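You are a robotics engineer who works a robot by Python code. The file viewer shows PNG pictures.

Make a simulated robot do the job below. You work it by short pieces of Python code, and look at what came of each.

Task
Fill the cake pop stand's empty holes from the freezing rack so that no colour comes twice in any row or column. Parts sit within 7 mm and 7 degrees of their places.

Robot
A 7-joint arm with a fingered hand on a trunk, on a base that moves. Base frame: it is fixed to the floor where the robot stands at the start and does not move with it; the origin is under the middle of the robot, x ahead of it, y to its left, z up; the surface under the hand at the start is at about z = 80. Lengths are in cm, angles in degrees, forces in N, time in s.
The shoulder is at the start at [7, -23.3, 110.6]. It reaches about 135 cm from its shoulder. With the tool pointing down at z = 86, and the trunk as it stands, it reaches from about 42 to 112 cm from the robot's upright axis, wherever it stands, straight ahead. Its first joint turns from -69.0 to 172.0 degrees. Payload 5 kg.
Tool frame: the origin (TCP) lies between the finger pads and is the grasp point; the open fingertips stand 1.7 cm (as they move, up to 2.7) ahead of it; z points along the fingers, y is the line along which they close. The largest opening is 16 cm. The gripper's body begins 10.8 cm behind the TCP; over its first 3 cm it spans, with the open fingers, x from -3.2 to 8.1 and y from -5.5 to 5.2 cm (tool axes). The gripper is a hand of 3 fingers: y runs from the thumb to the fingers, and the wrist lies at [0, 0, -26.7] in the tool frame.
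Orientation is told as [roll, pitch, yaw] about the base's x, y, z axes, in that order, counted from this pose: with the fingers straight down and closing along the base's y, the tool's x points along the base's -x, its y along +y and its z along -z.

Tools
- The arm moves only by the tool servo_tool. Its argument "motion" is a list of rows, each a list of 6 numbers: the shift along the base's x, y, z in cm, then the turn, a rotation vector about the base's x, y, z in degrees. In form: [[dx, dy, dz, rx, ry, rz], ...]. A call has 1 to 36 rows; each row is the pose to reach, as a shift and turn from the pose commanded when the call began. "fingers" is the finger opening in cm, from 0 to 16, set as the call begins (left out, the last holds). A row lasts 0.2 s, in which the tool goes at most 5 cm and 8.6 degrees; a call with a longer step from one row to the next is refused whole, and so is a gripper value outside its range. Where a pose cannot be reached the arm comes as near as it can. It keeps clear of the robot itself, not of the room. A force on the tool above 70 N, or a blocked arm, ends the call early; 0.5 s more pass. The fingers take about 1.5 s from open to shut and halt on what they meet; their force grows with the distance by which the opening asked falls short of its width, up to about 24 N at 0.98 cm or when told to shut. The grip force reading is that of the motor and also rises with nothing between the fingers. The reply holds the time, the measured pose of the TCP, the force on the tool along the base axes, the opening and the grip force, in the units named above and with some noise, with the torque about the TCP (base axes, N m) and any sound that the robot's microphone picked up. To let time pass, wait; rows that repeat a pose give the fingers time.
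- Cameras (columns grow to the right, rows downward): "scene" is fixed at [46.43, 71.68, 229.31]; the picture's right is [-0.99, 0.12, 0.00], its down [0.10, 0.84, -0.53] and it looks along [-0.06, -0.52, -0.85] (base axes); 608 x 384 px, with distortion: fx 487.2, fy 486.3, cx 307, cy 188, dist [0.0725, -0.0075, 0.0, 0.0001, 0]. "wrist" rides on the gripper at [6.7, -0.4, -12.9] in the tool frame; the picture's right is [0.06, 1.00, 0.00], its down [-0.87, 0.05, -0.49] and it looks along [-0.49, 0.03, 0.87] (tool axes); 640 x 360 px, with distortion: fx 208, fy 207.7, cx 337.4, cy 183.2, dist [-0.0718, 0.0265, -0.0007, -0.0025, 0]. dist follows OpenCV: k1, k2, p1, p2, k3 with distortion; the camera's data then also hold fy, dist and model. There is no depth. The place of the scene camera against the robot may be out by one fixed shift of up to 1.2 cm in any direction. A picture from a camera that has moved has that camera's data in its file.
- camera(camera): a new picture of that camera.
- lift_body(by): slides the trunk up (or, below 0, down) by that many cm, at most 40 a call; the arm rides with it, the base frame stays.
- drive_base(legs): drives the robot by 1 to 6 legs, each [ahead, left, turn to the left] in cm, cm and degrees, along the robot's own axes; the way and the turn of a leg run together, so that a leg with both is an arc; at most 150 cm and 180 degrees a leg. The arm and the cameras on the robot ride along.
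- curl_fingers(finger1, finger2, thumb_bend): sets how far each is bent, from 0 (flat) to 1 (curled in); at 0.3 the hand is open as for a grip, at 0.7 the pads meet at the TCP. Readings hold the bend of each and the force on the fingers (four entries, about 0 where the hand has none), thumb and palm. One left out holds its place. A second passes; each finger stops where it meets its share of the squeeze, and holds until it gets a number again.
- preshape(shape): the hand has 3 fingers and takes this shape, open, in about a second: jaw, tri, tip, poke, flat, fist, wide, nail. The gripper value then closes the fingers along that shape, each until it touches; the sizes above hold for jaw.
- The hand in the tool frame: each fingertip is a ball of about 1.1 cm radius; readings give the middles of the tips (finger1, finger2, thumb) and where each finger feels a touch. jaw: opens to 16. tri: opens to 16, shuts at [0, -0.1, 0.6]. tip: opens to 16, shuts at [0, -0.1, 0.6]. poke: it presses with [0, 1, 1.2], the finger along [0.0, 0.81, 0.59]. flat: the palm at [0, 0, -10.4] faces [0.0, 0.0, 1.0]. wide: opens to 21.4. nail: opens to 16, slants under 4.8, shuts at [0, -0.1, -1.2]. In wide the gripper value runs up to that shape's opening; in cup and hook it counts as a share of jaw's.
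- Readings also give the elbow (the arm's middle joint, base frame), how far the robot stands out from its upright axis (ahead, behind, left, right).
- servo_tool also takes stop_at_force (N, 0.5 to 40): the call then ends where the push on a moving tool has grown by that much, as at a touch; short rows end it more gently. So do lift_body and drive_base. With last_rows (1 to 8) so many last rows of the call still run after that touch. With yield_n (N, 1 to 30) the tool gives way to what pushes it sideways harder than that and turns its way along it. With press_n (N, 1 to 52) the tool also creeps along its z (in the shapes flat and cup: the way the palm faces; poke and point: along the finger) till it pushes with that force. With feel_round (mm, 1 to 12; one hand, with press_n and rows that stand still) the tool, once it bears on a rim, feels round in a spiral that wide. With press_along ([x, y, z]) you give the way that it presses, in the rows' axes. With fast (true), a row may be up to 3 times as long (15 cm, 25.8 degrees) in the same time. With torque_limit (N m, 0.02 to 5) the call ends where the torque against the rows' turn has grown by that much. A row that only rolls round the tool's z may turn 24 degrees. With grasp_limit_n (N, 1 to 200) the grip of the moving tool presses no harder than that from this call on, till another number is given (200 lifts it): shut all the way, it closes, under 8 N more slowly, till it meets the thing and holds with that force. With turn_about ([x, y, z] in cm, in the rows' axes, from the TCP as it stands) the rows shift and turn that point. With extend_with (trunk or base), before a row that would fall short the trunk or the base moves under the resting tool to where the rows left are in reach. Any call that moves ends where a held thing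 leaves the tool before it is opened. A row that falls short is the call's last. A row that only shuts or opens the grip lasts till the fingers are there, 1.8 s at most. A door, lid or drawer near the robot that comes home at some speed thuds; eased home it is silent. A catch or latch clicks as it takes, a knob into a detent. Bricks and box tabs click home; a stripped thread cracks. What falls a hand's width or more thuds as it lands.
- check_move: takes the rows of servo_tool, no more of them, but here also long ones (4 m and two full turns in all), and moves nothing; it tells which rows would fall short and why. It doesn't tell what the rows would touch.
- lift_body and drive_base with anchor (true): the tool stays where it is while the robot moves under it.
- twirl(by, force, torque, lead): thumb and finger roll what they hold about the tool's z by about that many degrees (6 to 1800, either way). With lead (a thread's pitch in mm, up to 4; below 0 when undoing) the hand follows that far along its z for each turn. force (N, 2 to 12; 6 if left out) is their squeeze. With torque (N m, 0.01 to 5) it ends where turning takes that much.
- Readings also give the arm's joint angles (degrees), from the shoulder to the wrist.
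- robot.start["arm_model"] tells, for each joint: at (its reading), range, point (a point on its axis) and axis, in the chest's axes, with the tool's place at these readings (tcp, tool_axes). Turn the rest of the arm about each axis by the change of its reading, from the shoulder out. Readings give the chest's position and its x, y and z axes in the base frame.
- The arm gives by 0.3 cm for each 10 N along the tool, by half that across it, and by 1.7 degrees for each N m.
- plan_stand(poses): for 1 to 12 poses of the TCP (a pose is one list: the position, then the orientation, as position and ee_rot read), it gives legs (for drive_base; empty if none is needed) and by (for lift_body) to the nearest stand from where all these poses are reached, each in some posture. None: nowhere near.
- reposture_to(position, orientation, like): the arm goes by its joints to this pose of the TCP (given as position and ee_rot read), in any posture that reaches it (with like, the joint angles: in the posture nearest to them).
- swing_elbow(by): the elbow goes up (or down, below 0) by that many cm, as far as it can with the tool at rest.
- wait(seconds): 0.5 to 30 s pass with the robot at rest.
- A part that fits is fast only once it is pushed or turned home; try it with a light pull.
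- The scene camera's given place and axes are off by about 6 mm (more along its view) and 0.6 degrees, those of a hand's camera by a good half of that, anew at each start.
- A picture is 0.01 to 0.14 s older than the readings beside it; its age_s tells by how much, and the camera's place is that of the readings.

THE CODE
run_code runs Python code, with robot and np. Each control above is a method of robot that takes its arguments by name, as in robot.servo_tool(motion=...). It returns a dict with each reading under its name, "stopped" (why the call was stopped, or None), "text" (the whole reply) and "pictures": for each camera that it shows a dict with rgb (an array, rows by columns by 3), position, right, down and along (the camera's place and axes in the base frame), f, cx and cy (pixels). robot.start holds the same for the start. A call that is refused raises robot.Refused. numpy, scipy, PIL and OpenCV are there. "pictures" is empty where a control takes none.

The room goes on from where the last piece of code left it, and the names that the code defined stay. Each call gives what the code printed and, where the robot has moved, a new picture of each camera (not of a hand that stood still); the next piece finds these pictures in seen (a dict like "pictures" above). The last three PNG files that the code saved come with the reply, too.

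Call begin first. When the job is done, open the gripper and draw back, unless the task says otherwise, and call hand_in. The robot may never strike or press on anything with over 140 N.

Request:
begin()

```text
The code runs in /workdir/runs/start0.
t: 0.0
position: [50.71, -58.16, 107.64]
ee_rot: [0.1, 0.1, 0.0]
ft_force: [1.1, 0.4, 0.6]
wrist_torque: [-0.01, -0.02, -0.01]
opening: 15.99
finger_force: 0.0
shape: jaw
bend: [0.3, 0.3, 0.3]
finger forces: [0.0, 0.0, 0.0, 0.0, 0.0, 0.0]
fingertips: [[1.52, 9.0, 0.76], [-1.52, 9.03, 0.73], [0.0, -9.24, 0.46]]
joint angles: [5.3, 129.5, 3.8, 117.3, -77.9, 38.7, 31.1]
elbow: [7.44, -66.46, 146.79]
trunk travel left (down, up): [-49.6, 44.4]
robot x, y, heading: [0.05, -0.17, 0.0]
stands out: [56.6, 28.0, 28.0, 77.2]
chest position: [0.27, -0.54, 110.54]
chest axes: [[1.0, 0.0, -0.002], [0.0, 1.0, 0.0054], [0.002, -0.0054, 1.0]]
at 0 s; pictures: scene, wrist
```

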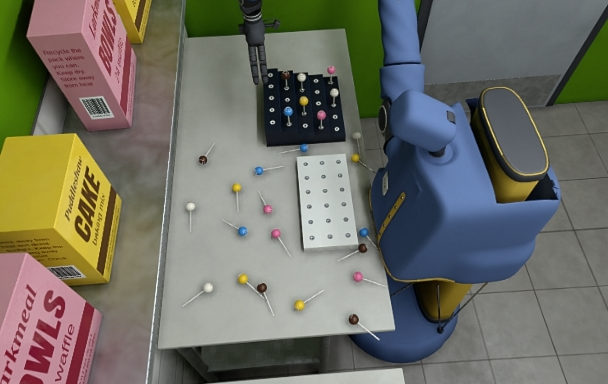

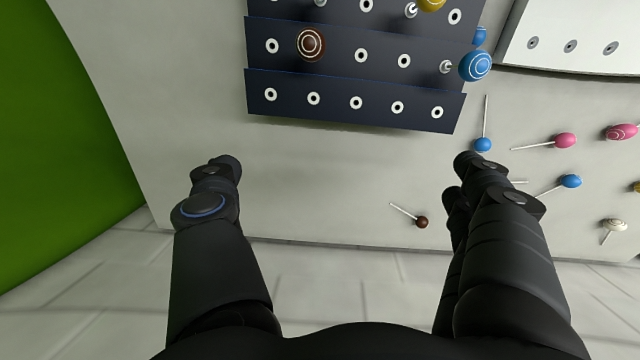

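```python
from PIL import Image
import cv2, os
print(robot.start.keys())
print(robot.start['arm_model'])
for k,p in robot.start['pictures'].items():
    print(k,{a:b for a,b in p.items() if a!='rgb'})
def up(img,box,s,name):
    x0,y0,x1,y1=box
    im=Image.fromarray(img[y0:y1,x0:x1]).resize((int((x1-x0)*s),int((y1-y0)*s)),Image.LANCZOS)
    im.save(name)
sc=robot.start['pictures']['scene']['rgb']
up(sc,(240,50,380,170),8,'a.png')
up(sc,(160,130,400,350),5,'b.png')
up(robot.start['pictures']['wrist']['rgb'],(0,0,640,360),2,'c.png')
```

```text
dict_keys(['stopped', 'text', 't', 'position', 'ee_rot', 'ft_force', 'wrist_torque', 'opening', 'finger_force', 'shape', 'bend', 'finger forces', 'fingertips', 'joint angles', 'elbow', 'trunk travel left (down, up)', 'robot x, y, heading', 'stands out', 'chest position', 'chest axes', 'pictures', 'arm_model'])
{'at': [5.28, 129.55, 3.77, 117.34, -77.88, 38.7, 31.06], 'range': [[-66.0, 170.0], [-23.0, 147.0], [-147.0, 147.0], [2.0, 144.0], [-84.0, 84.0], [-115.0, 115.0], [-172.0, 172.0]], 'point': [[6.78, -13.93, 0.14], [6.78, -22.72, 0.19], [5.78, -35.65, 10.94], [7.15, -65.67, 36.57], [47.08, -51.61, 31.95], [50.14, -56.73, 24.65], [50.16, -56.78, 19.15]], 'axis': [[0.0, -1.0, 0.0054], [-0.9956, -0.0005, -0.0939], [-0.0598, -0.7677, 0.6381], [-0.1377, 0.6394, 0.7564], [0.4009, -0.6624, 0.6329], [0.8566, 0.5159, -0.0027], [0.0028, -0.0099, -0.9999]], 'slides': [False, False, False, False, False, False, False], 'tcp': [50.22, -56.99, -2.02], 'tool_axes': [[-1.0, 0.0, -0.0028], [0.0, 1.0, -0.0099], [0.0028, -0.0099, -0.9999]]}
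scene {'position': array([ 46.43,  71.68, 229.31]), 'right': array([-0.9932,  0.1165,  0.    ]), 'down': array([ 0.099 ,  0.8439, -0.5273]), 'along': array([-0.0614, -0.5238, -0.8496]), 'f': 487.2, 'cx': 307.0, 'cy': 188.0, 'fy': 486.3, 'dist': array([ 0.0725, -0.0075,  0.    ,  0.0001,  0.    ]), 'model': 'radial', 'age_s': 0.055}
wrist {'position': array([ 44.  , -58.64, 120.64]), 'right': array([-6.240e-02,  9.981e-01, -8.000e-04]), 'down': array([0.8693, 0.0547, 0.4913]), 'along': array([ 0.4904,  0.03  , -0.8709]), 'f': 208.0, 'cx': 337.4, 'cy': 183.2, 'fy': 207.7, 'dist': array([-0.0718,  0.0265, -0.0007, -0.0025,  0.    ]), 'model': 'radial', 'age_s': 0.029}
at 0 s; pictures: a.png, b.png, c.png
```

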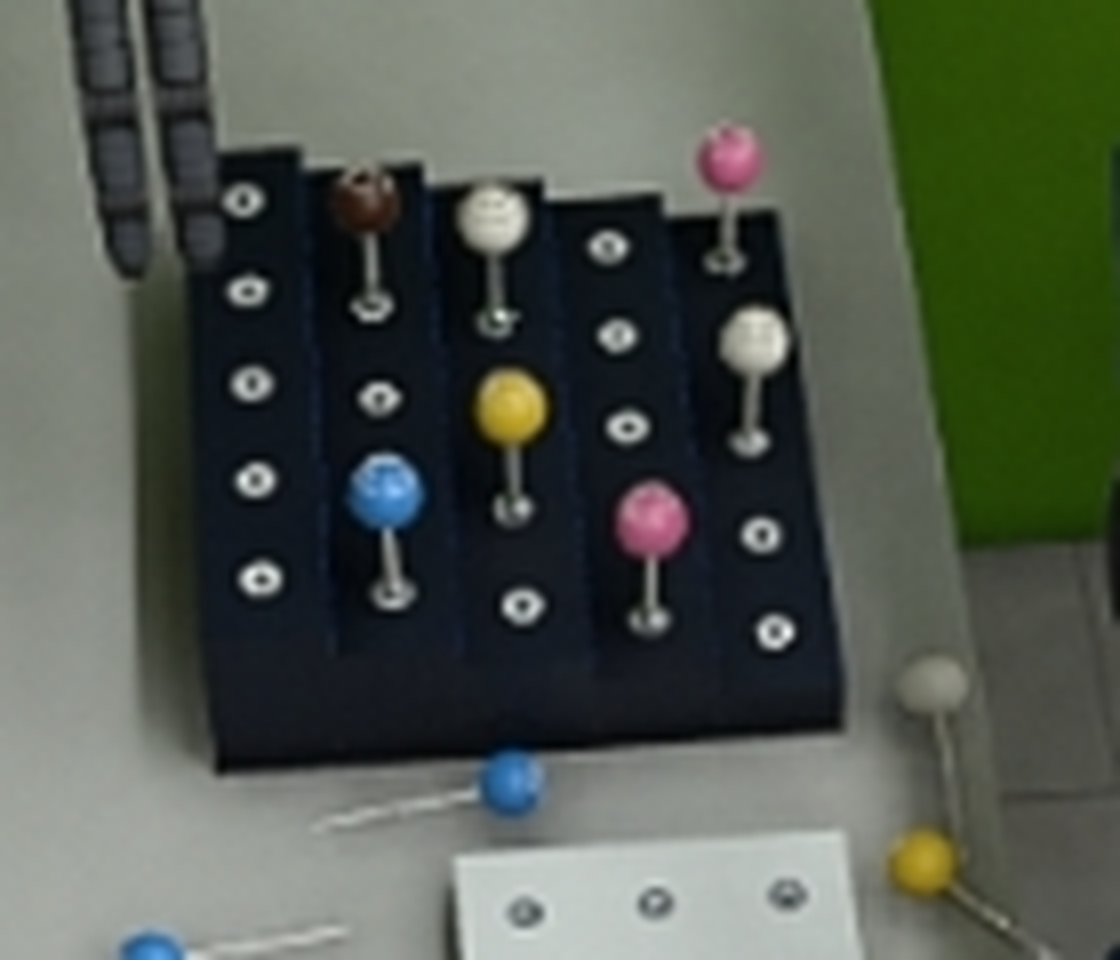

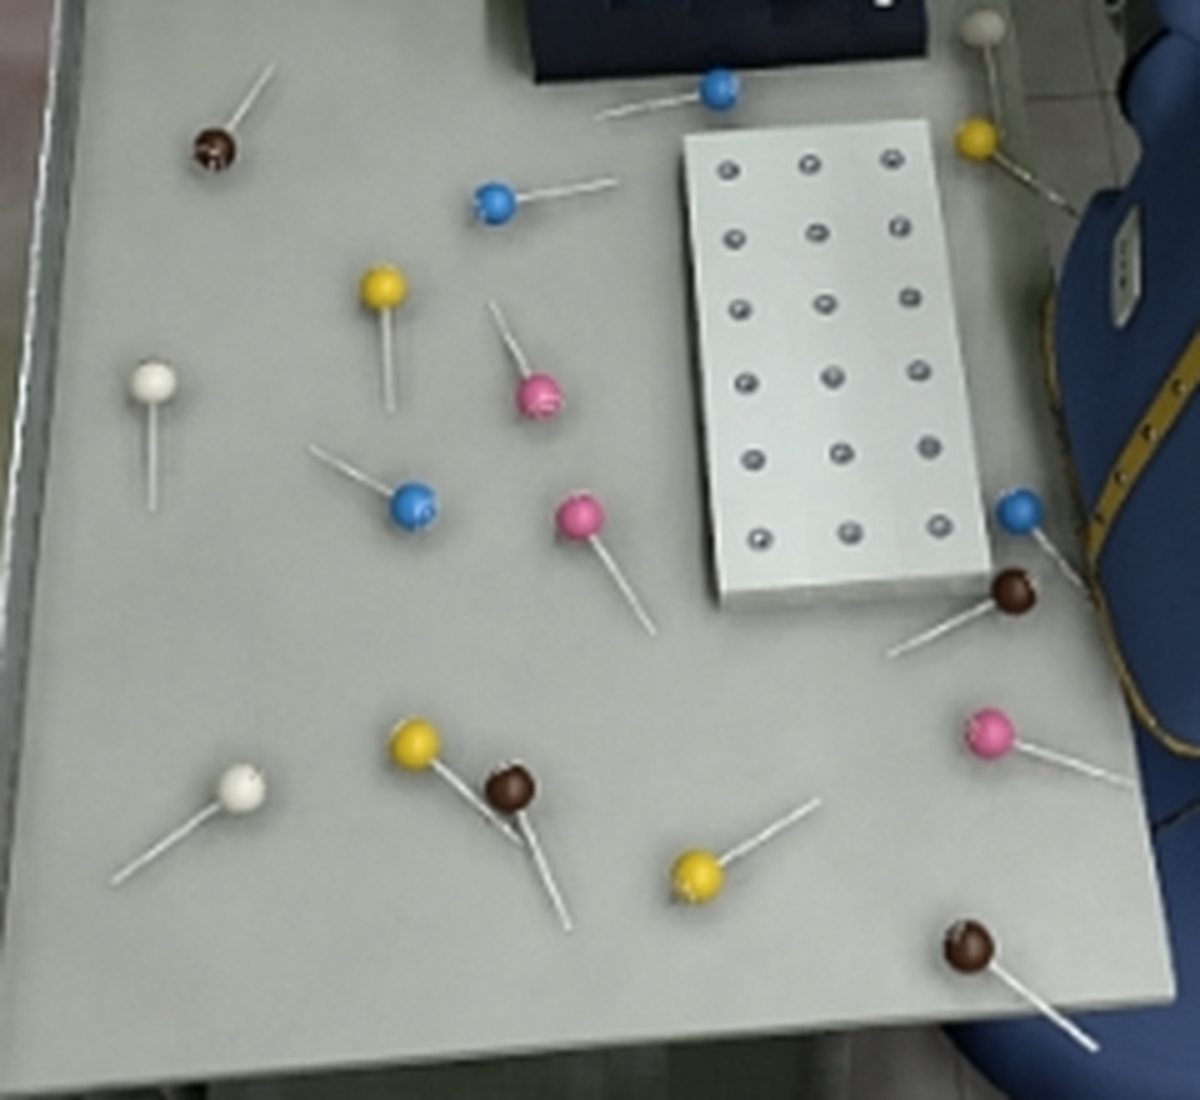

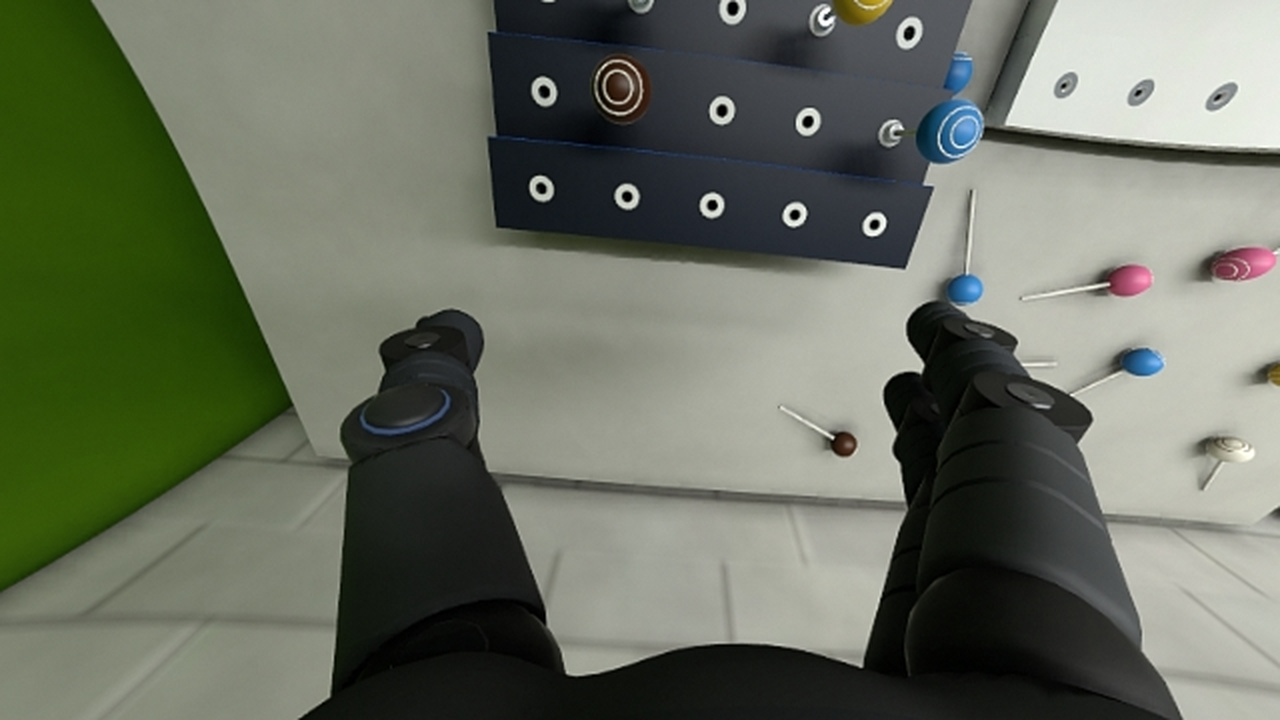

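```python
from scipy.spatial.transform import Rotation as Rot
np.set_printoptions(precision=2,suppress=True,linewidth=160)
def K(p): return np.array([[p['f'],0,p['cx']],[0,p['fy'],p['cy']],[0,0,1.]])
def Rc(p): return np.array([p['right'],p['down'],p['along']]).T
def ray(p,uv):
    uv=np.array(uv,float).reshape(-1,1,2)
    n=cv2.undistortPointsIter(uv,K(p),np.array(p['dist'],float),None,None,(cv2.TERM_CRITERIA_COUNT|cv2.TERM_CRITERIA_EPS,100,1e-9)).reshape(-1,2)
    d=np.c_[n,np.ones(len(n))]@Rc(p).T
    d/=np.linalg.norm(d,axis=1)[:,None]
    return d
def onz(p,uv,z):
    d=ray(p,uv); t=(z-p['position'][2])/d[:,2]
    r=p['position']+d*t[:,None]
    return r[0] if len(r)==1 else r
def proj(p,X):
    X=np.array(X,float).reshape(-1,3)
    c=(X-p['position'])@Rc(p)
    uv,_=cv2.projectPoints(c,np.zeros(3),np.zeros(3),K(p),np.array(p['dist'],float))
    uv=uv.reshape(-1,2)
    return uv[0] if len(uv)==1 else uv
S0=robot.start['pictures']['scene']; W0=robot.start['pictures']['wrist']
def b2p(u,v): return (160+(u+.5)/5-.5,130+(v+.5)/5-.5)
pops0=[('brown',(215,150),(275,65)),('blue',(718,90),(597,118)),('blue',(495,203),(617,182)),('yellow',(383,287),(391,410)),('pink',(540,397),(490,302)),
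('white',(153,382),(153,510)),('blue',(413,507),(310,447)),('pink',(580,517),(655,634)),('white',(241,789),(112,884)),('yellow',(415,745),(522,843)),('brown',(510,790),(569,930)),
('yellow',(697,877),(820,800)),('brown',(968,945),(1097,1049)),('pink',(990,733),(1135,785)),('brown',(1015,590),(889,656)),('blue',(1020,512),(1092,598)),('yellow',(978,138),(1078,214)),('white',(982,30),(998,130))]
for i,(c,b,t) in enumerate(pops0):
    B=onz(S0,b2p(*b),81.7);T=onz(S0,b2p(*t),80.2)
    print(i,c,B,T,round(np.linalg.norm(B-T),2),round(np.degrees(np.arctan2(*(T-B)[[1,0]])),1))
for uv in [(395,329),(158,348),(345,29),(186,37)]: print('table',onz(S0,uv,80))
for uv in [(685,135),(927,120),(990,572),(722,592)]: print('rack',onz(S0,b2p(*uv),84))
for uv in [(722,610),(535,82),(927,55)]: print('foot',onz(S0,b2p(*uv),80))
```

```text
0 brown [ 72.55 -36.07  81.7 ] [ 68.25 -44.62  80.2 ] 9.68 -116.7
1 blue [ 35.1  -37.27  81.7 ] [ 44.33 -36.83  80.2 ] 9.37 2.7
2 blue [ 52.4  -28.98  81.7 ] [ 43.37 -30.83  80.2 ] 9.34 -168.4
3 yellow [ 60.78 -22.68  81.7 ] [ 60.78 -13.41  80.2 ] 9.39 90.0
4 pink [ 50.35 -12.38  81.7 ] [ 53.37 -21.48  80.2 ] 9.7 -71.6
5 white [ 76.9  -16.73  81.7 ] [77.1  -7.52 80.2 ] 9.33 88.7
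6 blue [59.48 -4.88 81.7 ] [ 66.45 -11.14  80.2 ] 9.49 -41.9
7 pink [48.35 -2.8  81.7 ] [44.15  5.62 80.2 ] 9.53 116.5
8 white [71.08 13.69 81.7 ] [79.27 18.29 80.2 ] 9.51 29.4
9 yellow [60.11 12.09 81.7 ] [53.86 18.78 80.2 ] 9.28 133.0
10 brown [54.3 15.8 81.7] [51.35 24.63 80.2 ] 9.43 108.4
11 yellow [43.19 22.75 81.7 ] [34.85 18.2  80.2 ] 9.62 -151.4
12 brown [27.26 28.83 81.7 ] [20.45 35.42 80.2 ] 9.59 136.0
13 pink [23.57 15.57 81.7 ] [14.78 19.49 80.2 ] 9.74 156.0
14 brown [20.2   5.91 81.7 ] [29.01  8.97 80.2 ] 9.44 19.2
15 blue [18.85  0.27 81.7 ] [14.95  6.4  80.2 ] 7.41 122.5
16 yellow [ 16.44 -30.62  81.7 ] [ 10.01 -24.04  80.2 ] 9.32 134.4
17 white [ 14.45 -40.56  81.7 ] [ 14.53 -32.21  80.2 ] 8.49 89.5
table [14.99 32.87 80.  ]
table [85.97 29.98 80.  ]
table [   8.95 -101.83   80.  ]
table [  79.48 -104.55   80.  ]
rack [ 38.13 -31.79  84.  ]
rack [ 20.35 -31.06  84.  ]
rack [22.01  5.47 84.  ]
rack [39.58  4.87 84.  ]
foot [39.54  4.33 80.  ]
foot [ 48.72 -40.89  80.  ]
foot [ 18.67 -39.96  80.  ]
at 0 s; pictures: none, as the robot has not moved
```

```python
R0=np.diag([-1.,1,-1])
def e2R(e): return Rot.from_euler('xyz',e,degrees=True).as_matrix()@R0
def R2e(R): return Rot.from_matrix(R@R0).as_euler('xyz',degrees=True)
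class St: pass
st=St(); st.r=robot.start
def upd(r):
    if 'position' in r: st.r=r
    if r.get('stopped'): print('STOPPED:',r['stopped'])
    for line in r['text'].split('\n'):
        if any(w in line.lower() for w in ['sound','thud','click','crack','heard']): print('SOUND:',line)
    return r
def P(): return np.array(st.r['position'],float)
def RR(): return e2R(st.r['ee_rot'])
def show(r=None):
    r=r or st.r
    print('t',r['t'],'pos',r['position'],'rot',r['ee_rot'],'F',r['ft_force'],'open',r['opening'],'ff',r['finger_force'],'q',r['joint angles'],'elbow',r['elbow'],'base',r['robot x, y, heading'])
def rows_to(p,R,p0=None,Ra=None,step=3.0,astep=6.0,smooth=True):
    p0=P() if p0 is None else p0; Ra=RR() if Ra is None else Ra
    dp=np.array(p,float)-p0; rv=Rot.from_matrix(R@Ra.T).as_rotvec(degrees=True)
    n=max(1,int(np.ceil(max(np.linalg.norm(dp)/step,np.linalg.norm(rv)/astep))))
    return [list(np.r_[dp*k/n,rv*k/n]) for k in range(1,n+1)]
def move(p=None,R=None,step=3.0,astep=6.0,**kw):
    p=P() if p is None else np.array(p,float); R=RR() if R is None else R
    for it in range(6):
        rows=rows_to(p,R,step=step,astep=astep)
        r=upd(robot.servo_tool(motion=[[float(x) for x in q] for q in rows[:36]],**kw))
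        if r['stopped'] or len(rows)<=36: break
    return r
r=move(P()+[0,0,8])
print(r['text']); print(r['pictures'].keys())
r=upd(robot.drive_base(legs=[[-35,0,0]]))
print(r['text'])
```

```text
t: 1.8
position: [50.29, -58.01, 115.69]
ee_rot: [0.1, 0.1, 0.0]
ft_force: [0.2, 1.0, 0.6]
wrist_torque: [0.01, -0.03, -0.03]
opening: 16.0
finger_force: 0.1
shape: jaw
bend: [0.3, 0.3, 0.3]
finger forces: [0.0, 0.0, 0.0, 0.1, 0.1, 0.0]
fingertips: [[1.51, 9.06, 0.64], [-1.57, 9.07, 0.66], [0.0, -9.24, 0.46]]
joint angles: [7.0, 140.5, -0.2, 112.7, -73.8, 48.7, 26.6]
elbow: [5.46, -59.13, 154.21]
joints allow a turn about the tool's z of: [140.0, -200.0]
trunk travel left (down, up): [-49.6, 44.4]
robot x, y, heading: [0.05, -0.17, 0.0]
stands out: [56.1, 28.0, 28.0, 69.2]
chest position: [0.25, -0.49, 110.51]
chest axes: [[1.0, 0.0, -0.0018], [0.0, 1.0, 0.005], [0.0018, -0.005, 1.0]]
dict_keys([])
t: 4.5
position: [15.18, -58.23, 115.9]
ee_rot: [0.2, 0.1, -0.6]
ft_force: [-0.4, 0.4, 0.2]
wrist_torque: [-0.01, 0.01, 0.01]
opening: 16.0
finger_force: 0.1
shape: jaw
bend: [0.3, 0.3, 0.3]
finger forces: [0.0, 0.0, 0.1, 0.1, 0.0, 0.1]
fingertips: [[1.51, 9.06, 0.64], [-1.57, 9.07, 0.66], [0.0, -9.24, 0.46]]
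joint angles: [6.9, 140.5, -0.1, 112.6, -73.8, 48.7, 26.7]
elbow: [-29.49, -58.87, 153.95]
trunk travel left (down, up): [-49.6, 44.4]
robot x, y, heading: [-35.07, 0.3, -0.7]
stands out: [56.2, 28.0, 28.0, 69.2]
chest position: [-34.63, -0.48, 110.65]
chest axes: [[1.0, -0.0082, -0.0015], [0.0082, 1.0, 0.0051], [0.0015, -0.0051, 1.0]]
at 4 s; pictures: scene, wrist
```

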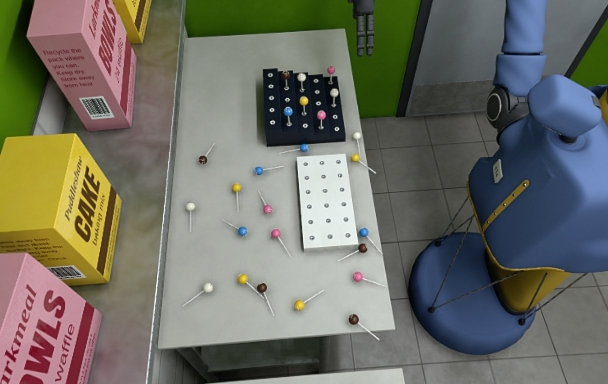

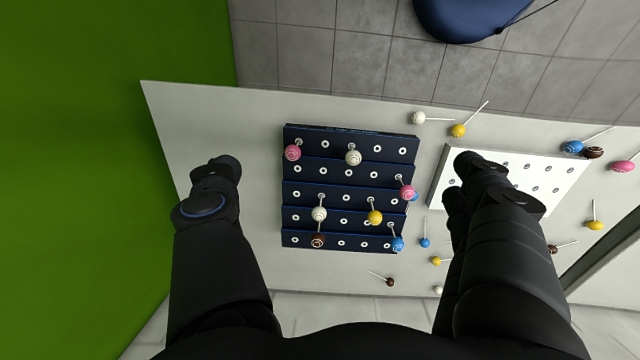

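```python
L=[]
for i in range(6):
    r=upd(robot.wait(seconds=0.5)); L.append(r['position']+r['ee_rot']+r['ft_force']); 
print(np.array(L))
r=robot.camera(camera='wrist'); print(r['text']); print(r.keys())
for i in range(3):
    p=robot.camera(camera='wrist')['pictures']['wrist']; print(p['position'],p['along'].round(4).tolist(),p['right'].round(4).tolist())
up(p['rgb'],(260,100,440,270),6,'a.png')
```

```text
[[ 15.34 -58.25 115.74   0.2    0.1   -0.5    0.3    0.2    0.  ]
 [ 15.35 -58.26 115.74   0.2    0.1   -0.5    0.3   -1.3   -1.4 ]
 [ 15.35 -58.26 115.74   0.2    0.1   -0.6    0.1   -0.5   -0.3 ]
 [ 15.35 -58.26 115.74   0.2    0.1   -0.6   -0.4    1.     0.3 ]
 [ 15.35 -58.26 115.74   0.2    0.1   -0.6   -0.1    0.     0.  ]
 [ 15.35 -58.26 115.74   0.2    0.1   -0.6   -0.3   -1.     0.  ]]
taken
dict_keys(['stopped', 'text', 'taken', 'pictures'])
[  8.5  -58.66 128.73] [0.4881, 0.0278, -0.8723] [-0.0544, 0.9985, 0.0014]
[  8.5  -58.66 128.73] [0.4881, 0.0278, -0.8723] [-0.0544, 0.9985, 0.0014]
[  8.5  -58.66 128.73] [0.4881, 0.0278, -0.8723] [-0.0544, 0.9985, 0.0014]
at 8 s; pictures: scene, wrist, a.png
```

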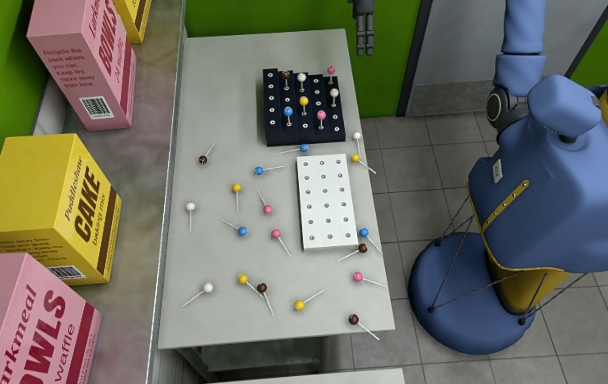

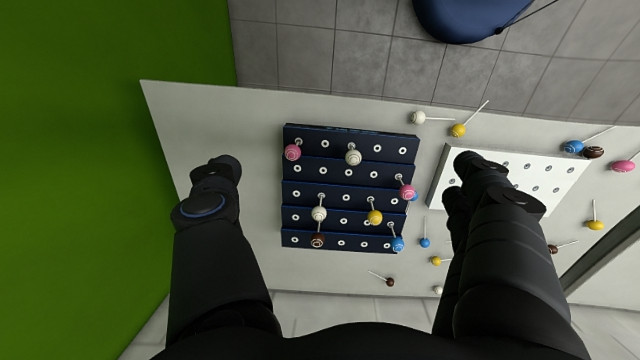

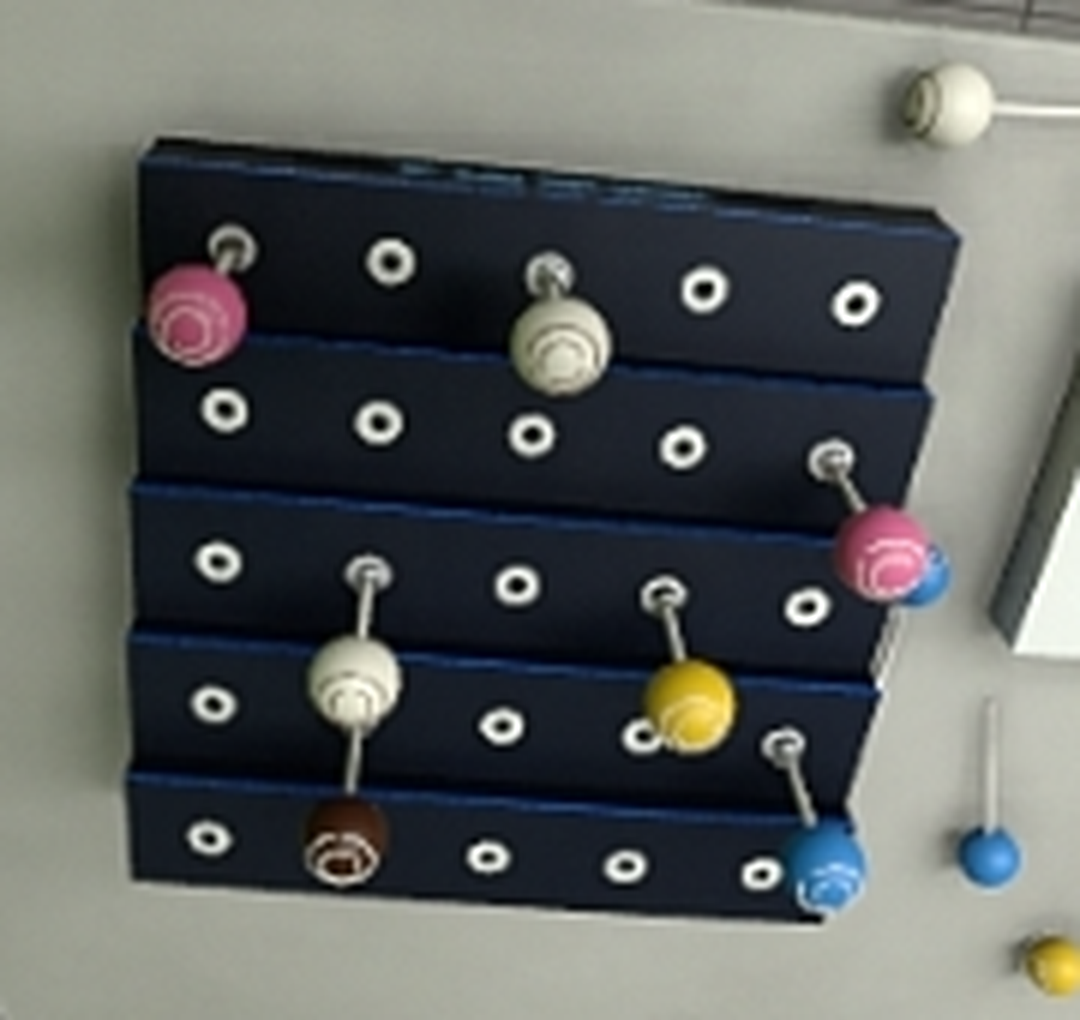

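```python
AM=robot.start['arm_model']
def fk(q,chest_p=None,chest_R=None):
    chest_p=np.array(st.r['chest position']) if chest_p is None else chest_p
    chest_R=np.array(st.r['chest axes']).T if chest_R is None else chest_R
    R=np.eye(3);t=np.zeros(3);pts=[];axs=[]
    for i in range(7):
        a=np.array(AM['axis'][i]);a=a/np.linalg.norm(a);p=np.array(AM['point'][i])
        pts.append(R@p+t);axs.append(R@a)
        Ri=Rot.from_rotvec(a*np.radians(q[i]-AM['at'][i])).as_matrix()
        t=R@(p-Ri@p)+t;R=R@Ri
    tcp=R@np.array(AM['tcp'])+t;Rt=R@np.array(AM['tool_axes']).T
    return chest_R@tcp+chest_p,chest_R@Rt,np.array(pts)@chest_R.T+chest_p,np.array(axs)@chest_R.T
a,b,c,d=fk(st.r['joint angles']);print(a,R2e(b),P());print(c);print(st.r['elbow'])
a,b,c,d=fk([0]*7);print(a,b);print(c);print(d)
def chk(p,R):
    rv=Rot.from_matrix(R@RR().T).as_rotvec(degrees=True)
    return robot.check_move(motion=[[float(x) for x in np.r_[np.array(p)-P(),rv]]])
print(chk([10,-56,105],e2R([0,-35,0]))['text'])
print(e2R([0,-35,0]))
for x in [21,33,45]:
    print(chk([x,-56,105],e2R([0,-65,0]))['text'])
```

```text
[ 14.96 -57.63 116.33] [-0.18 -0.02 -0.39] [ 15.35 -58.26 115.74]
[[-27.94 -14.45 110.71]
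 [-28.01 -23.24 110.71]
 [-29.65 -33.94 123.62]
 [-29.76 -58.95 154.19]
 [ 11.82 -51.18 149.21]
 [ 14.95 -57.55 143.  ]
 [ 14.95 -57.56 137.5 ]]
[-29.65, -58.76, 154.02]
[-28.01 -23.28 -23.97] [[ 0.01  1.   -0.  ]
 [ 1.   -0.01 -0.  ]
 [-0.   -0.   -1.  ]]
[[-27.94 -14.45 110.71]
 [-28.01 -23.24 110.71]
 [-28.   -23.25  93.87]
 [-24.24 -23.29  54.55]
 [-28.01 -23.27  12.13]
 [-28.01 -23.27   2.7 ]
 [-28.   -23.28  -2.8 ]]
[[-0.01 -1.    0.  ]
 [-1.    0.01  0.  ]
 [ 0.   -0.   -1.  ]
 [-0.01 -1.    0.  ]
 [-1.    0.01  0.  ]
 [-0.01 -1.    0.  ]
 [-0.   -0.   -1.  ]]
every row is in reach
fingertips at the last pose, as now bent (base frame): [[9.0, -47.0, 103.6], [11.4, -47.0, 105.4], [10.1, -65.2, 104.6]]
[[-0.82  0.    0.57]
 [ 0.    1.    0.  ]
 [-0.57  0.   -0.82]]
every row is in reach
fingertips at the last pose, as now bent (base frame): [[20.8, -47.0, 103.4], [22.0, -47.0, 106.1], [21.3, -65.2, 104.8]]
every row is in reach
fingertips at the last pose, as now bent (base frame): [[32.8, -47.0, 103.4], [34.0, -47.0, 106.1], [33.3, -65.2, 104.8]]
every row is in reach
fingertips at the last pose, as now bent (base frame): [[44.8, -47.0, 103.4], [46.0, -47.0, 106.1], [45.3, -65.2, 104.8]]
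at 8 s; pictures: scene, wrist
```

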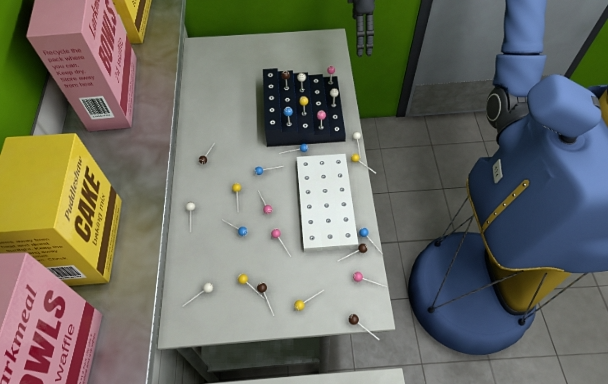

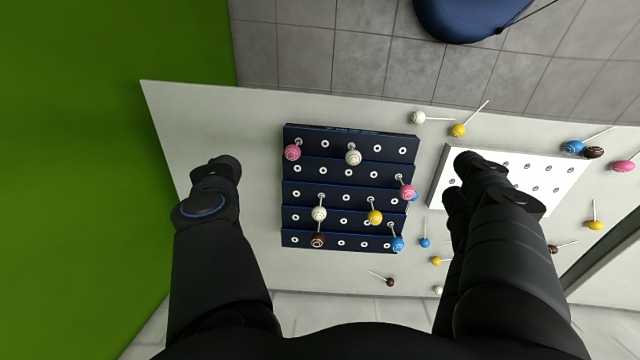

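```python
views=[]
def snap(name=None,settle=0.5,scene=False):
    if settle: upd(robot.wait(seconds=settle))
    p=robot.camera(camera='wrist')['pictures']['wrist']
    p=dict(p);p['tcp']=P();p['R']=RR();p['tips']=np.array(st.r['fingertips']);p['base']=st.r['robot x, y, heading'];p['q']=st.r['joint angles']
    if scene: p['scene']=robot.camera(camera='scene')['pictures']['scene']
    views.append(p)
    if name: Image.fromarray(p['rgb']).resize((1280,720),Image.LANCZOS).save(name)
    return p
snap()
move([12,-56,103],e2R([0,-30,0]));p=snap('a.png');show()
move([14,-56,100],e2R([0,-55,0]));p=snap('b.png');show()
```

```text
t 10.2 pos [11.98, -56.12, 102.97] rot [-0.2, -30.1, 0.0] F [0.2, 0.0, -0.8] open 16.0 ff 0.0 q [42.8, 124.5, -25.7, 139.5, -57.9, 14.0, 41.4] elbow [-46.41, -70.32, 135.24] base [-35.03, 0.3, -0.7]
t 11.9 pos [12.89, -56.0, 101.35] rot [-0.2, -43.3, -0.1] F [0.1, 0.0, 0.6] open 16.0 ff 0.0 q [53.6, 126.2, -41.4, 144.2, -45.6, 1.3, 37.4] elbow [-51.59, -70.16, 131.55] base [-35.03, 0.3, -0.7]
at 12 s; pictures: scene, wrist, a.png, b.png
```

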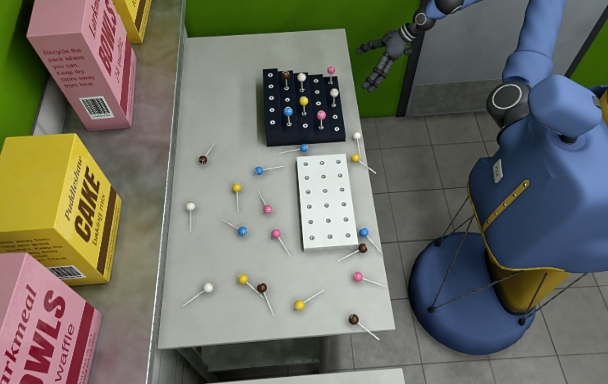

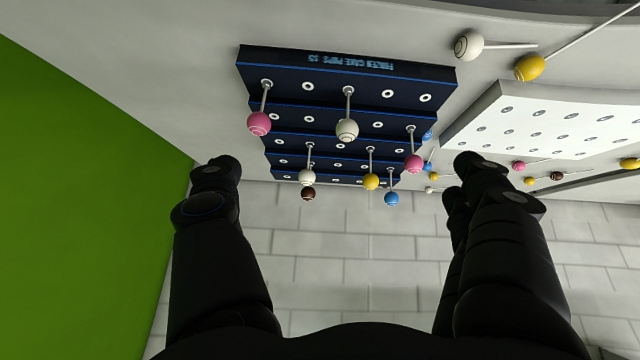

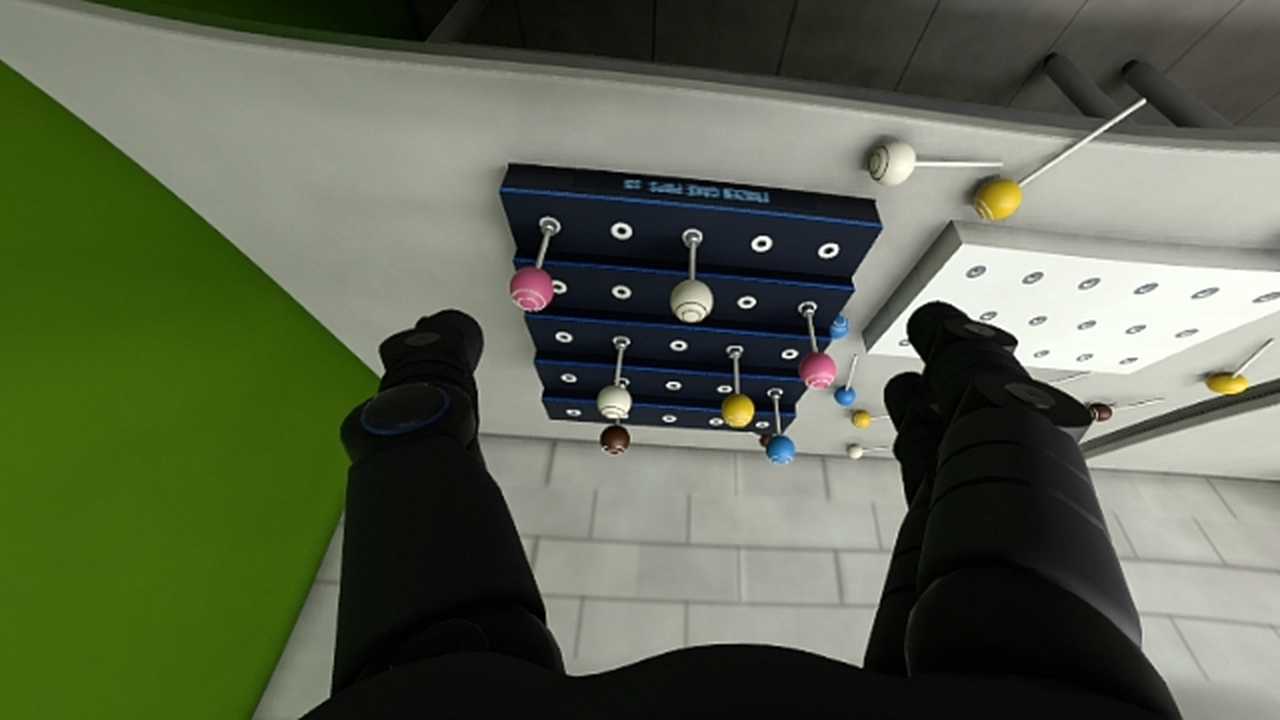

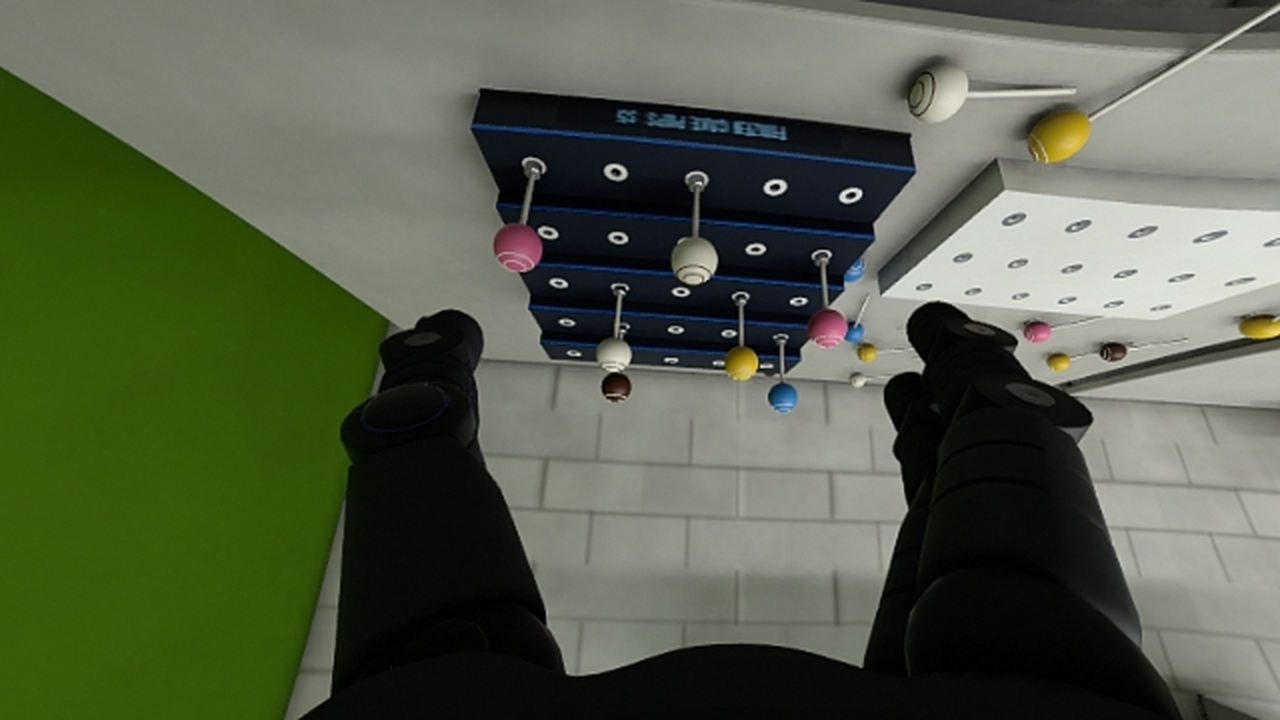

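```python
def move(p=None,R=None,step=3.0,astep=6.0,check=True,**kw):
    p=P() if p is None else np.array(p,float); R=RR() if R is None else R
    for it in range(6):
        rows=rows_to(p,R,step=step,astep=astep)
        m=[[float(x) for x in q] for q in rows[:36]]
        if check:
            c=robot.check_move(motion=m)
            if 'every row is in reach' not in c['text']:
                raise RuntimeError('unreachable: '+c['text'])
        r=upd(robot.servo_tool(motion=m,**kw))
        if r['stopped'] or len(rows)<=36: break
    e=np.linalg.norm(P()-p); ea=np.degrees(Rot.from_matrix(R@RR().T).magnitude())
    if (e>0.8 or ea>2) and not r['stopped']:
        print('SHORT',e,ea,r['text']); raise RuntimeError('short')
    return r
move([22,-56,112],e2R([0,-43,0]));p=snap();show()
move([30,-56,116],e2R([0,-85,0]));p=snap('a.png',scene=True);show()
up(p['scene']['rgb'],(260,0,460,130),6,'b.png')
```

```text
t 13.8 pos [22.18, -55.9, 112.18] rot [0.1, -42.9, 0.3] F [-0.3, 0.1, -0.3] open 16.0 ff 0.0 q [36.2, 121.0, -14.2, 132.4, -53.5, 9.4, 42.6] elbow [-41.87, -71.63, 135.11] base [-35.03, 0.3, -0.6]
t 16.3 pos [29.95, -56.0, 115.93] rot [3.0, -85.0, -3.0] F [0.8, 0.3, -0.7] open 16.0 ff 0.0 q [62.2, 113.0, -55.3, 138.6, -10.4, -26.4, 17.7] elbow [-44.14, -75.96, 121.46] base [-35.03, 0.3, -0.7]
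at 16 s; pictures: scene, wrist, a.png, b.png
```

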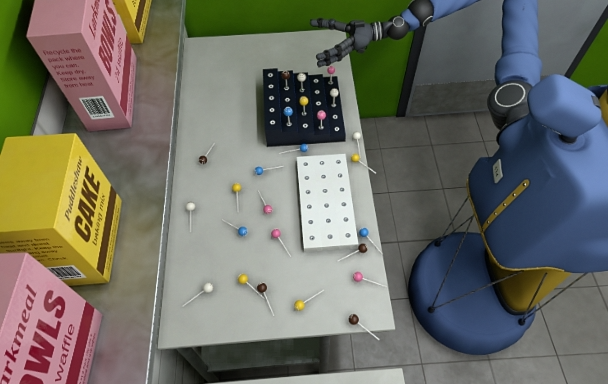

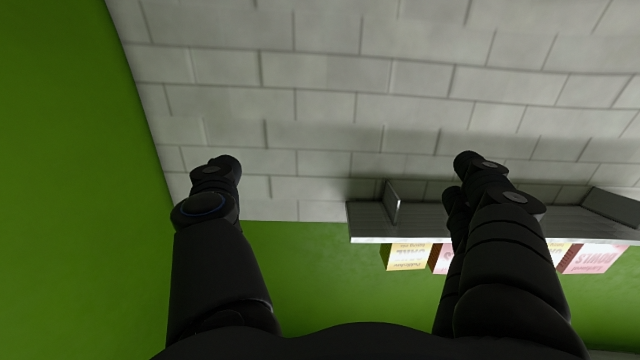

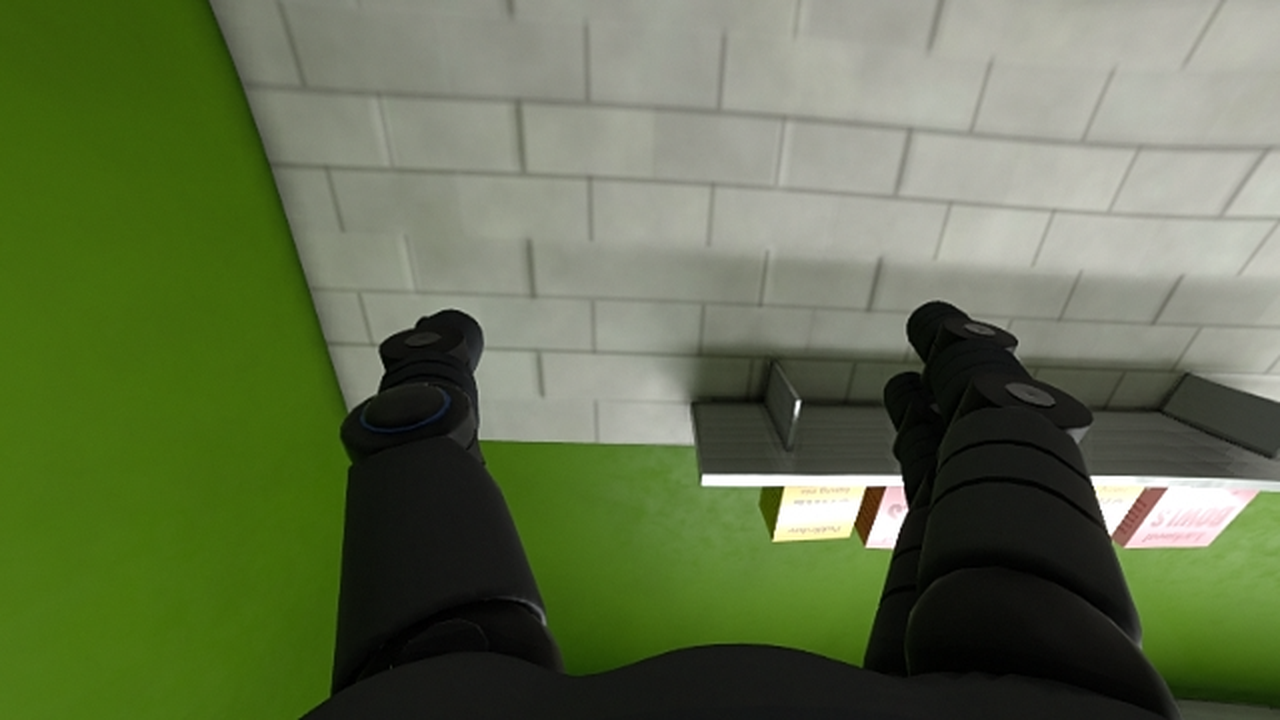

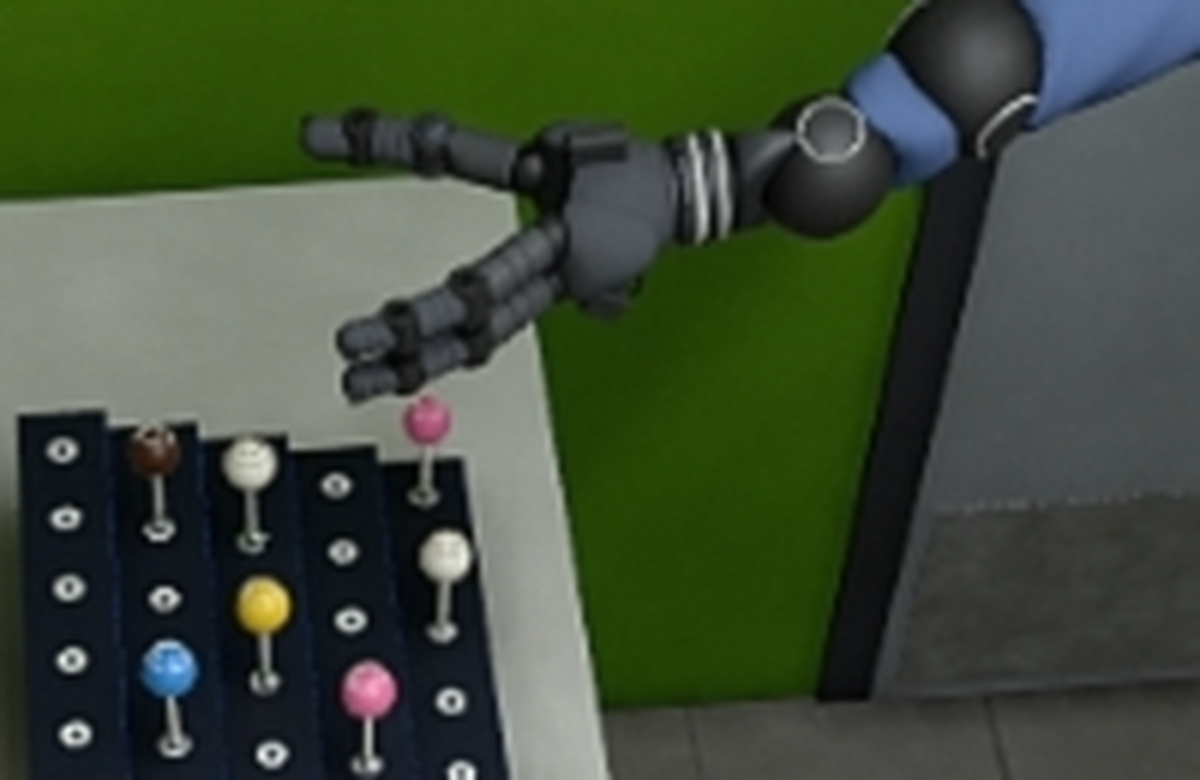

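```python
p=views[-1]
# shelf front top edge: wrist ray vs plane through the scene camera
d1=ray(S0,(187,2))[0];d2=ray(S0,(149,380))[0];n=np.cross(d1,d2)
for uv in [(352,243),(430,243),(600,243)]:
    d=ray(p,uv)[0];t=n@(S0['position']-p['position'])/(n@d);print('shelf edge',p['position']+t*d)
X=p['position']+ray(p,(352,237))[0]*((66-p['position'][0])/ray(p,(352,237))[0][0]);print(X)
for xw in [84,86,88,90]:
  print(xw,[ (p['position']+ray(p,uv)[0]*((xw-p['position'][0])/ray(p,uv)[0][0])).round(1) for uv in [(347,202),(387,180),(592,187)]])
move([28,-56,116],e2R([0,0,0]));snap('a.png');show()
```

```text
shelf edge [ 62.97 -49.79 150.  ]
shelf edge [ 64.2  -26.24 150.11]
shelf edge [ 67.29  33.06 150.33]
[ 66.   -49.57 150.29]
84 [array([ 84. , -50.4, 148.5]), array([ 84. , -36.8, 138.8]), array([ 84. ,  43.1, 137.3])]
86 [array([ 86. , -50.2, 149.7]), array([ 86. , -36.3, 139.6]), array([ 86. ,  46. , 138.1])]
88 [array([ 88. , -50.1, 150.8]), array([ 88. , -35.7, 140.5]), array([ 88. ,  48.9, 138.9])]
90 [array([ 90. , -49.9, 151.9]), array([ 90. , -35.1, 141.3]), array([ 90. ,  51.9, 139.7])]
t 20.5 pos [28.06, -55.91, 116.11] rot [0.2, 0.0, 0.1] F [0.4, -0.7, 0.0] open 16.0 ff 0.1 q [-9.6, 141.9, 11.2, 99.9, -73.9, 49.0, 26.9] elbow [-17.22, -57.45, 154.1] base [-35.03, 0.3, -0.6]
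at 20 s; pictures: scene, wrist, a.png
```

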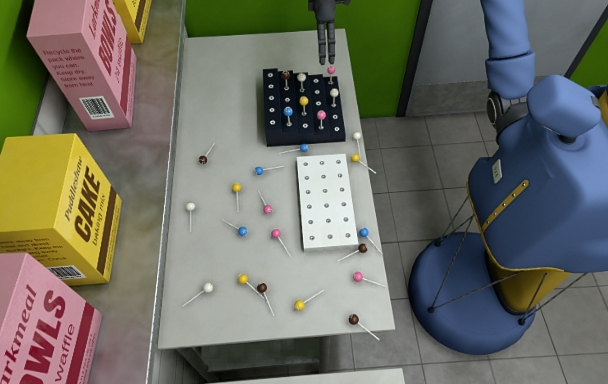

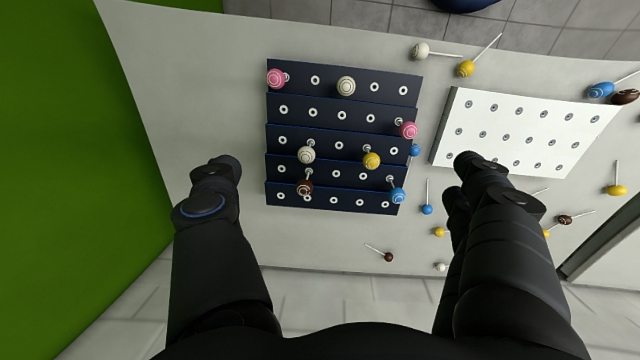

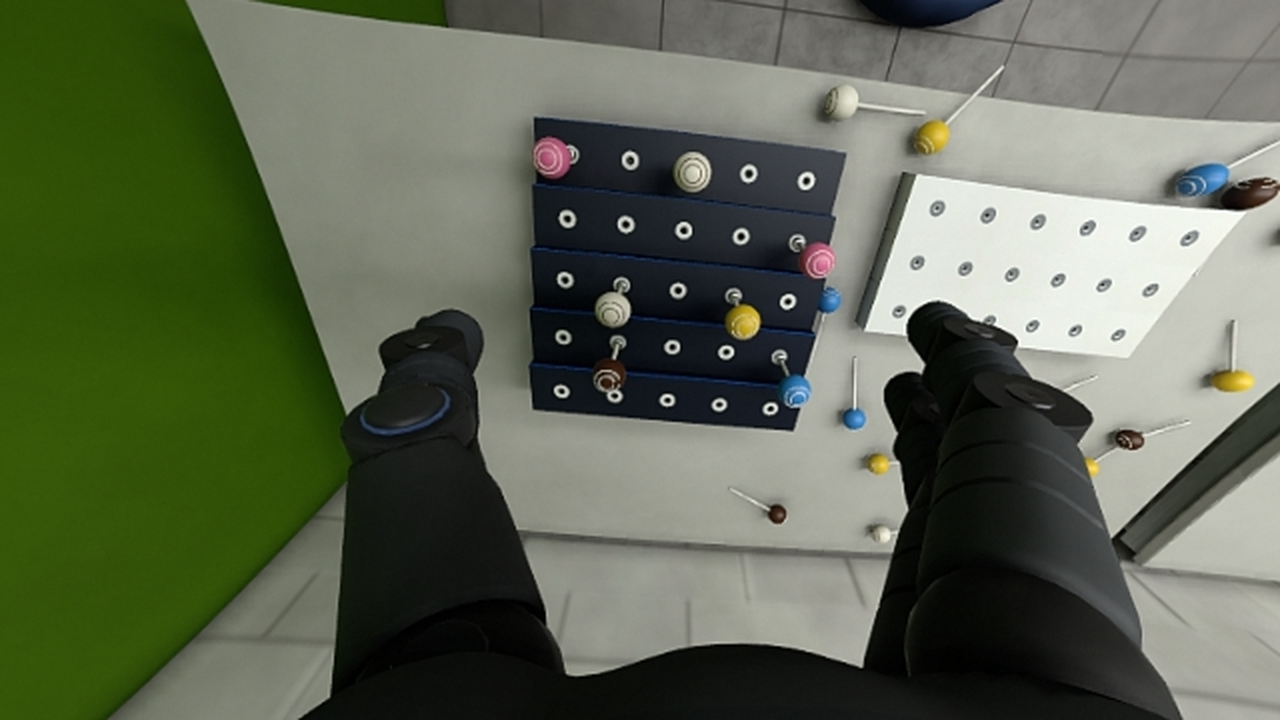

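```python
def tri(obs):
    A=np.zeros((3,3));b=np.zeros(3)
    for p,uv in obs:
        d=ray(p,uv)[0];M=np.eye(3)-np.outer(d,d);A+=M;b+=M@p['position']
    X=np.linalg.solve(A,b)
    return X,[round(float(np.linalg.norm(proj(p,X)-uv)),2) for p,uv in obs]
h=lambda u,v:((u+.5)/2-.5,(v+.5)/2-.5)
V=views
print(len(V))
print('r0c1',tri([(V[1],h(622,231)),(V[2],h(616,172)),(V[5],h(630,160))]))
print('r0c4',tri([(V[1],h(828,250)),(V[2],h(851,195)),(V[5],h(806,181))]))
print('r1c1',tri([(V[1],h(622,292)),(V[2],h(618,238)),(V[5],h(626,224))]))
print('r2c0',tri([(V[1],h(564,337)),(V[2],h(559,283)),(V[5],h(565,280))]))
print('r3c0',tri([(V[1],h(569,378)),(V[2],h(567,323)),(V[5],h(563,337)),(W0,h(544,91))]))
print('r4c0',tri([(V[1],h(572,412)),(V[2],h(573,353)),(V[5],h(561,391)),(W0,h(541,188))]))
print('r4c4',tri([(V[5],h(770,409)),(W0,h(874,224))]))
print('white r0',tri([(V[1],h(691,301)),(V[2],h(694,260)),(V[5],h(692,172))]))
print('brown r3',tri([(V[1],h(615,440)),(V[2],h(616,387)),(V[5],h(609,375)),(W0,h(620,89))]))
print('white lying',tri([(V[1],h(891,161)),(V[2],h(938,92)),(V[5],h(841,102))]))
print('white lying tip',tri([(V[1],h(1002,164)),(V[2],h(1076,91)),(V[5],h(924,113))]))
print('rack00',tri([(V[1],h(976,272)),(V[2],h(1014,219)),(V[5],h(937,208))]))
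```

```text
6
r0c1 (array([ 23.69, -60.57,  84.04]), [0.09, 0.47, 0.29])
r0c4 (array([ 24.38, -42.85,  83.9 ]), [0.16, 0.34, 0.23])
r1c1 (array([ 29.55, -60.76,  85.66]), [0.18, 0.6, 0.36])
r2c0 (array([ 35.28, -66.85,  87.18]), [0.06, 0.22, 0.23])
r3c0 (array([ 41.56, -67.24,  88.53]), [0.28, 0.68, 1.56, 2.17])
r4c0 (array([ 47.5 , -67.54,  90.05]), [0.26, 0.29, 1.37, 1.55])
r4c4 (array([ 48.64, -43.49,  89.27]), [0.47, 0.78])
white r0 (array([ 23.92, -54.73,  90.88]), [0.06, 0.33, 0.28])
brown r3 (array([ 41.79, -61.34,  95.47]), [0.67, 0.31, 1.57, 3.1])
white lying (array([ 17.07, -40.25,  81.84]), [0.41, 0.9, 0.46])
white lying tip (array([ 17.12, -30.87,  80.66]), [0.64, 0.69, 0.17])
rack00 (array([ 25.82, -28.05,  83.59]), [0.51, 0.68, 0.07])
at 20 s; pictures: none, as the robot has not moved
```

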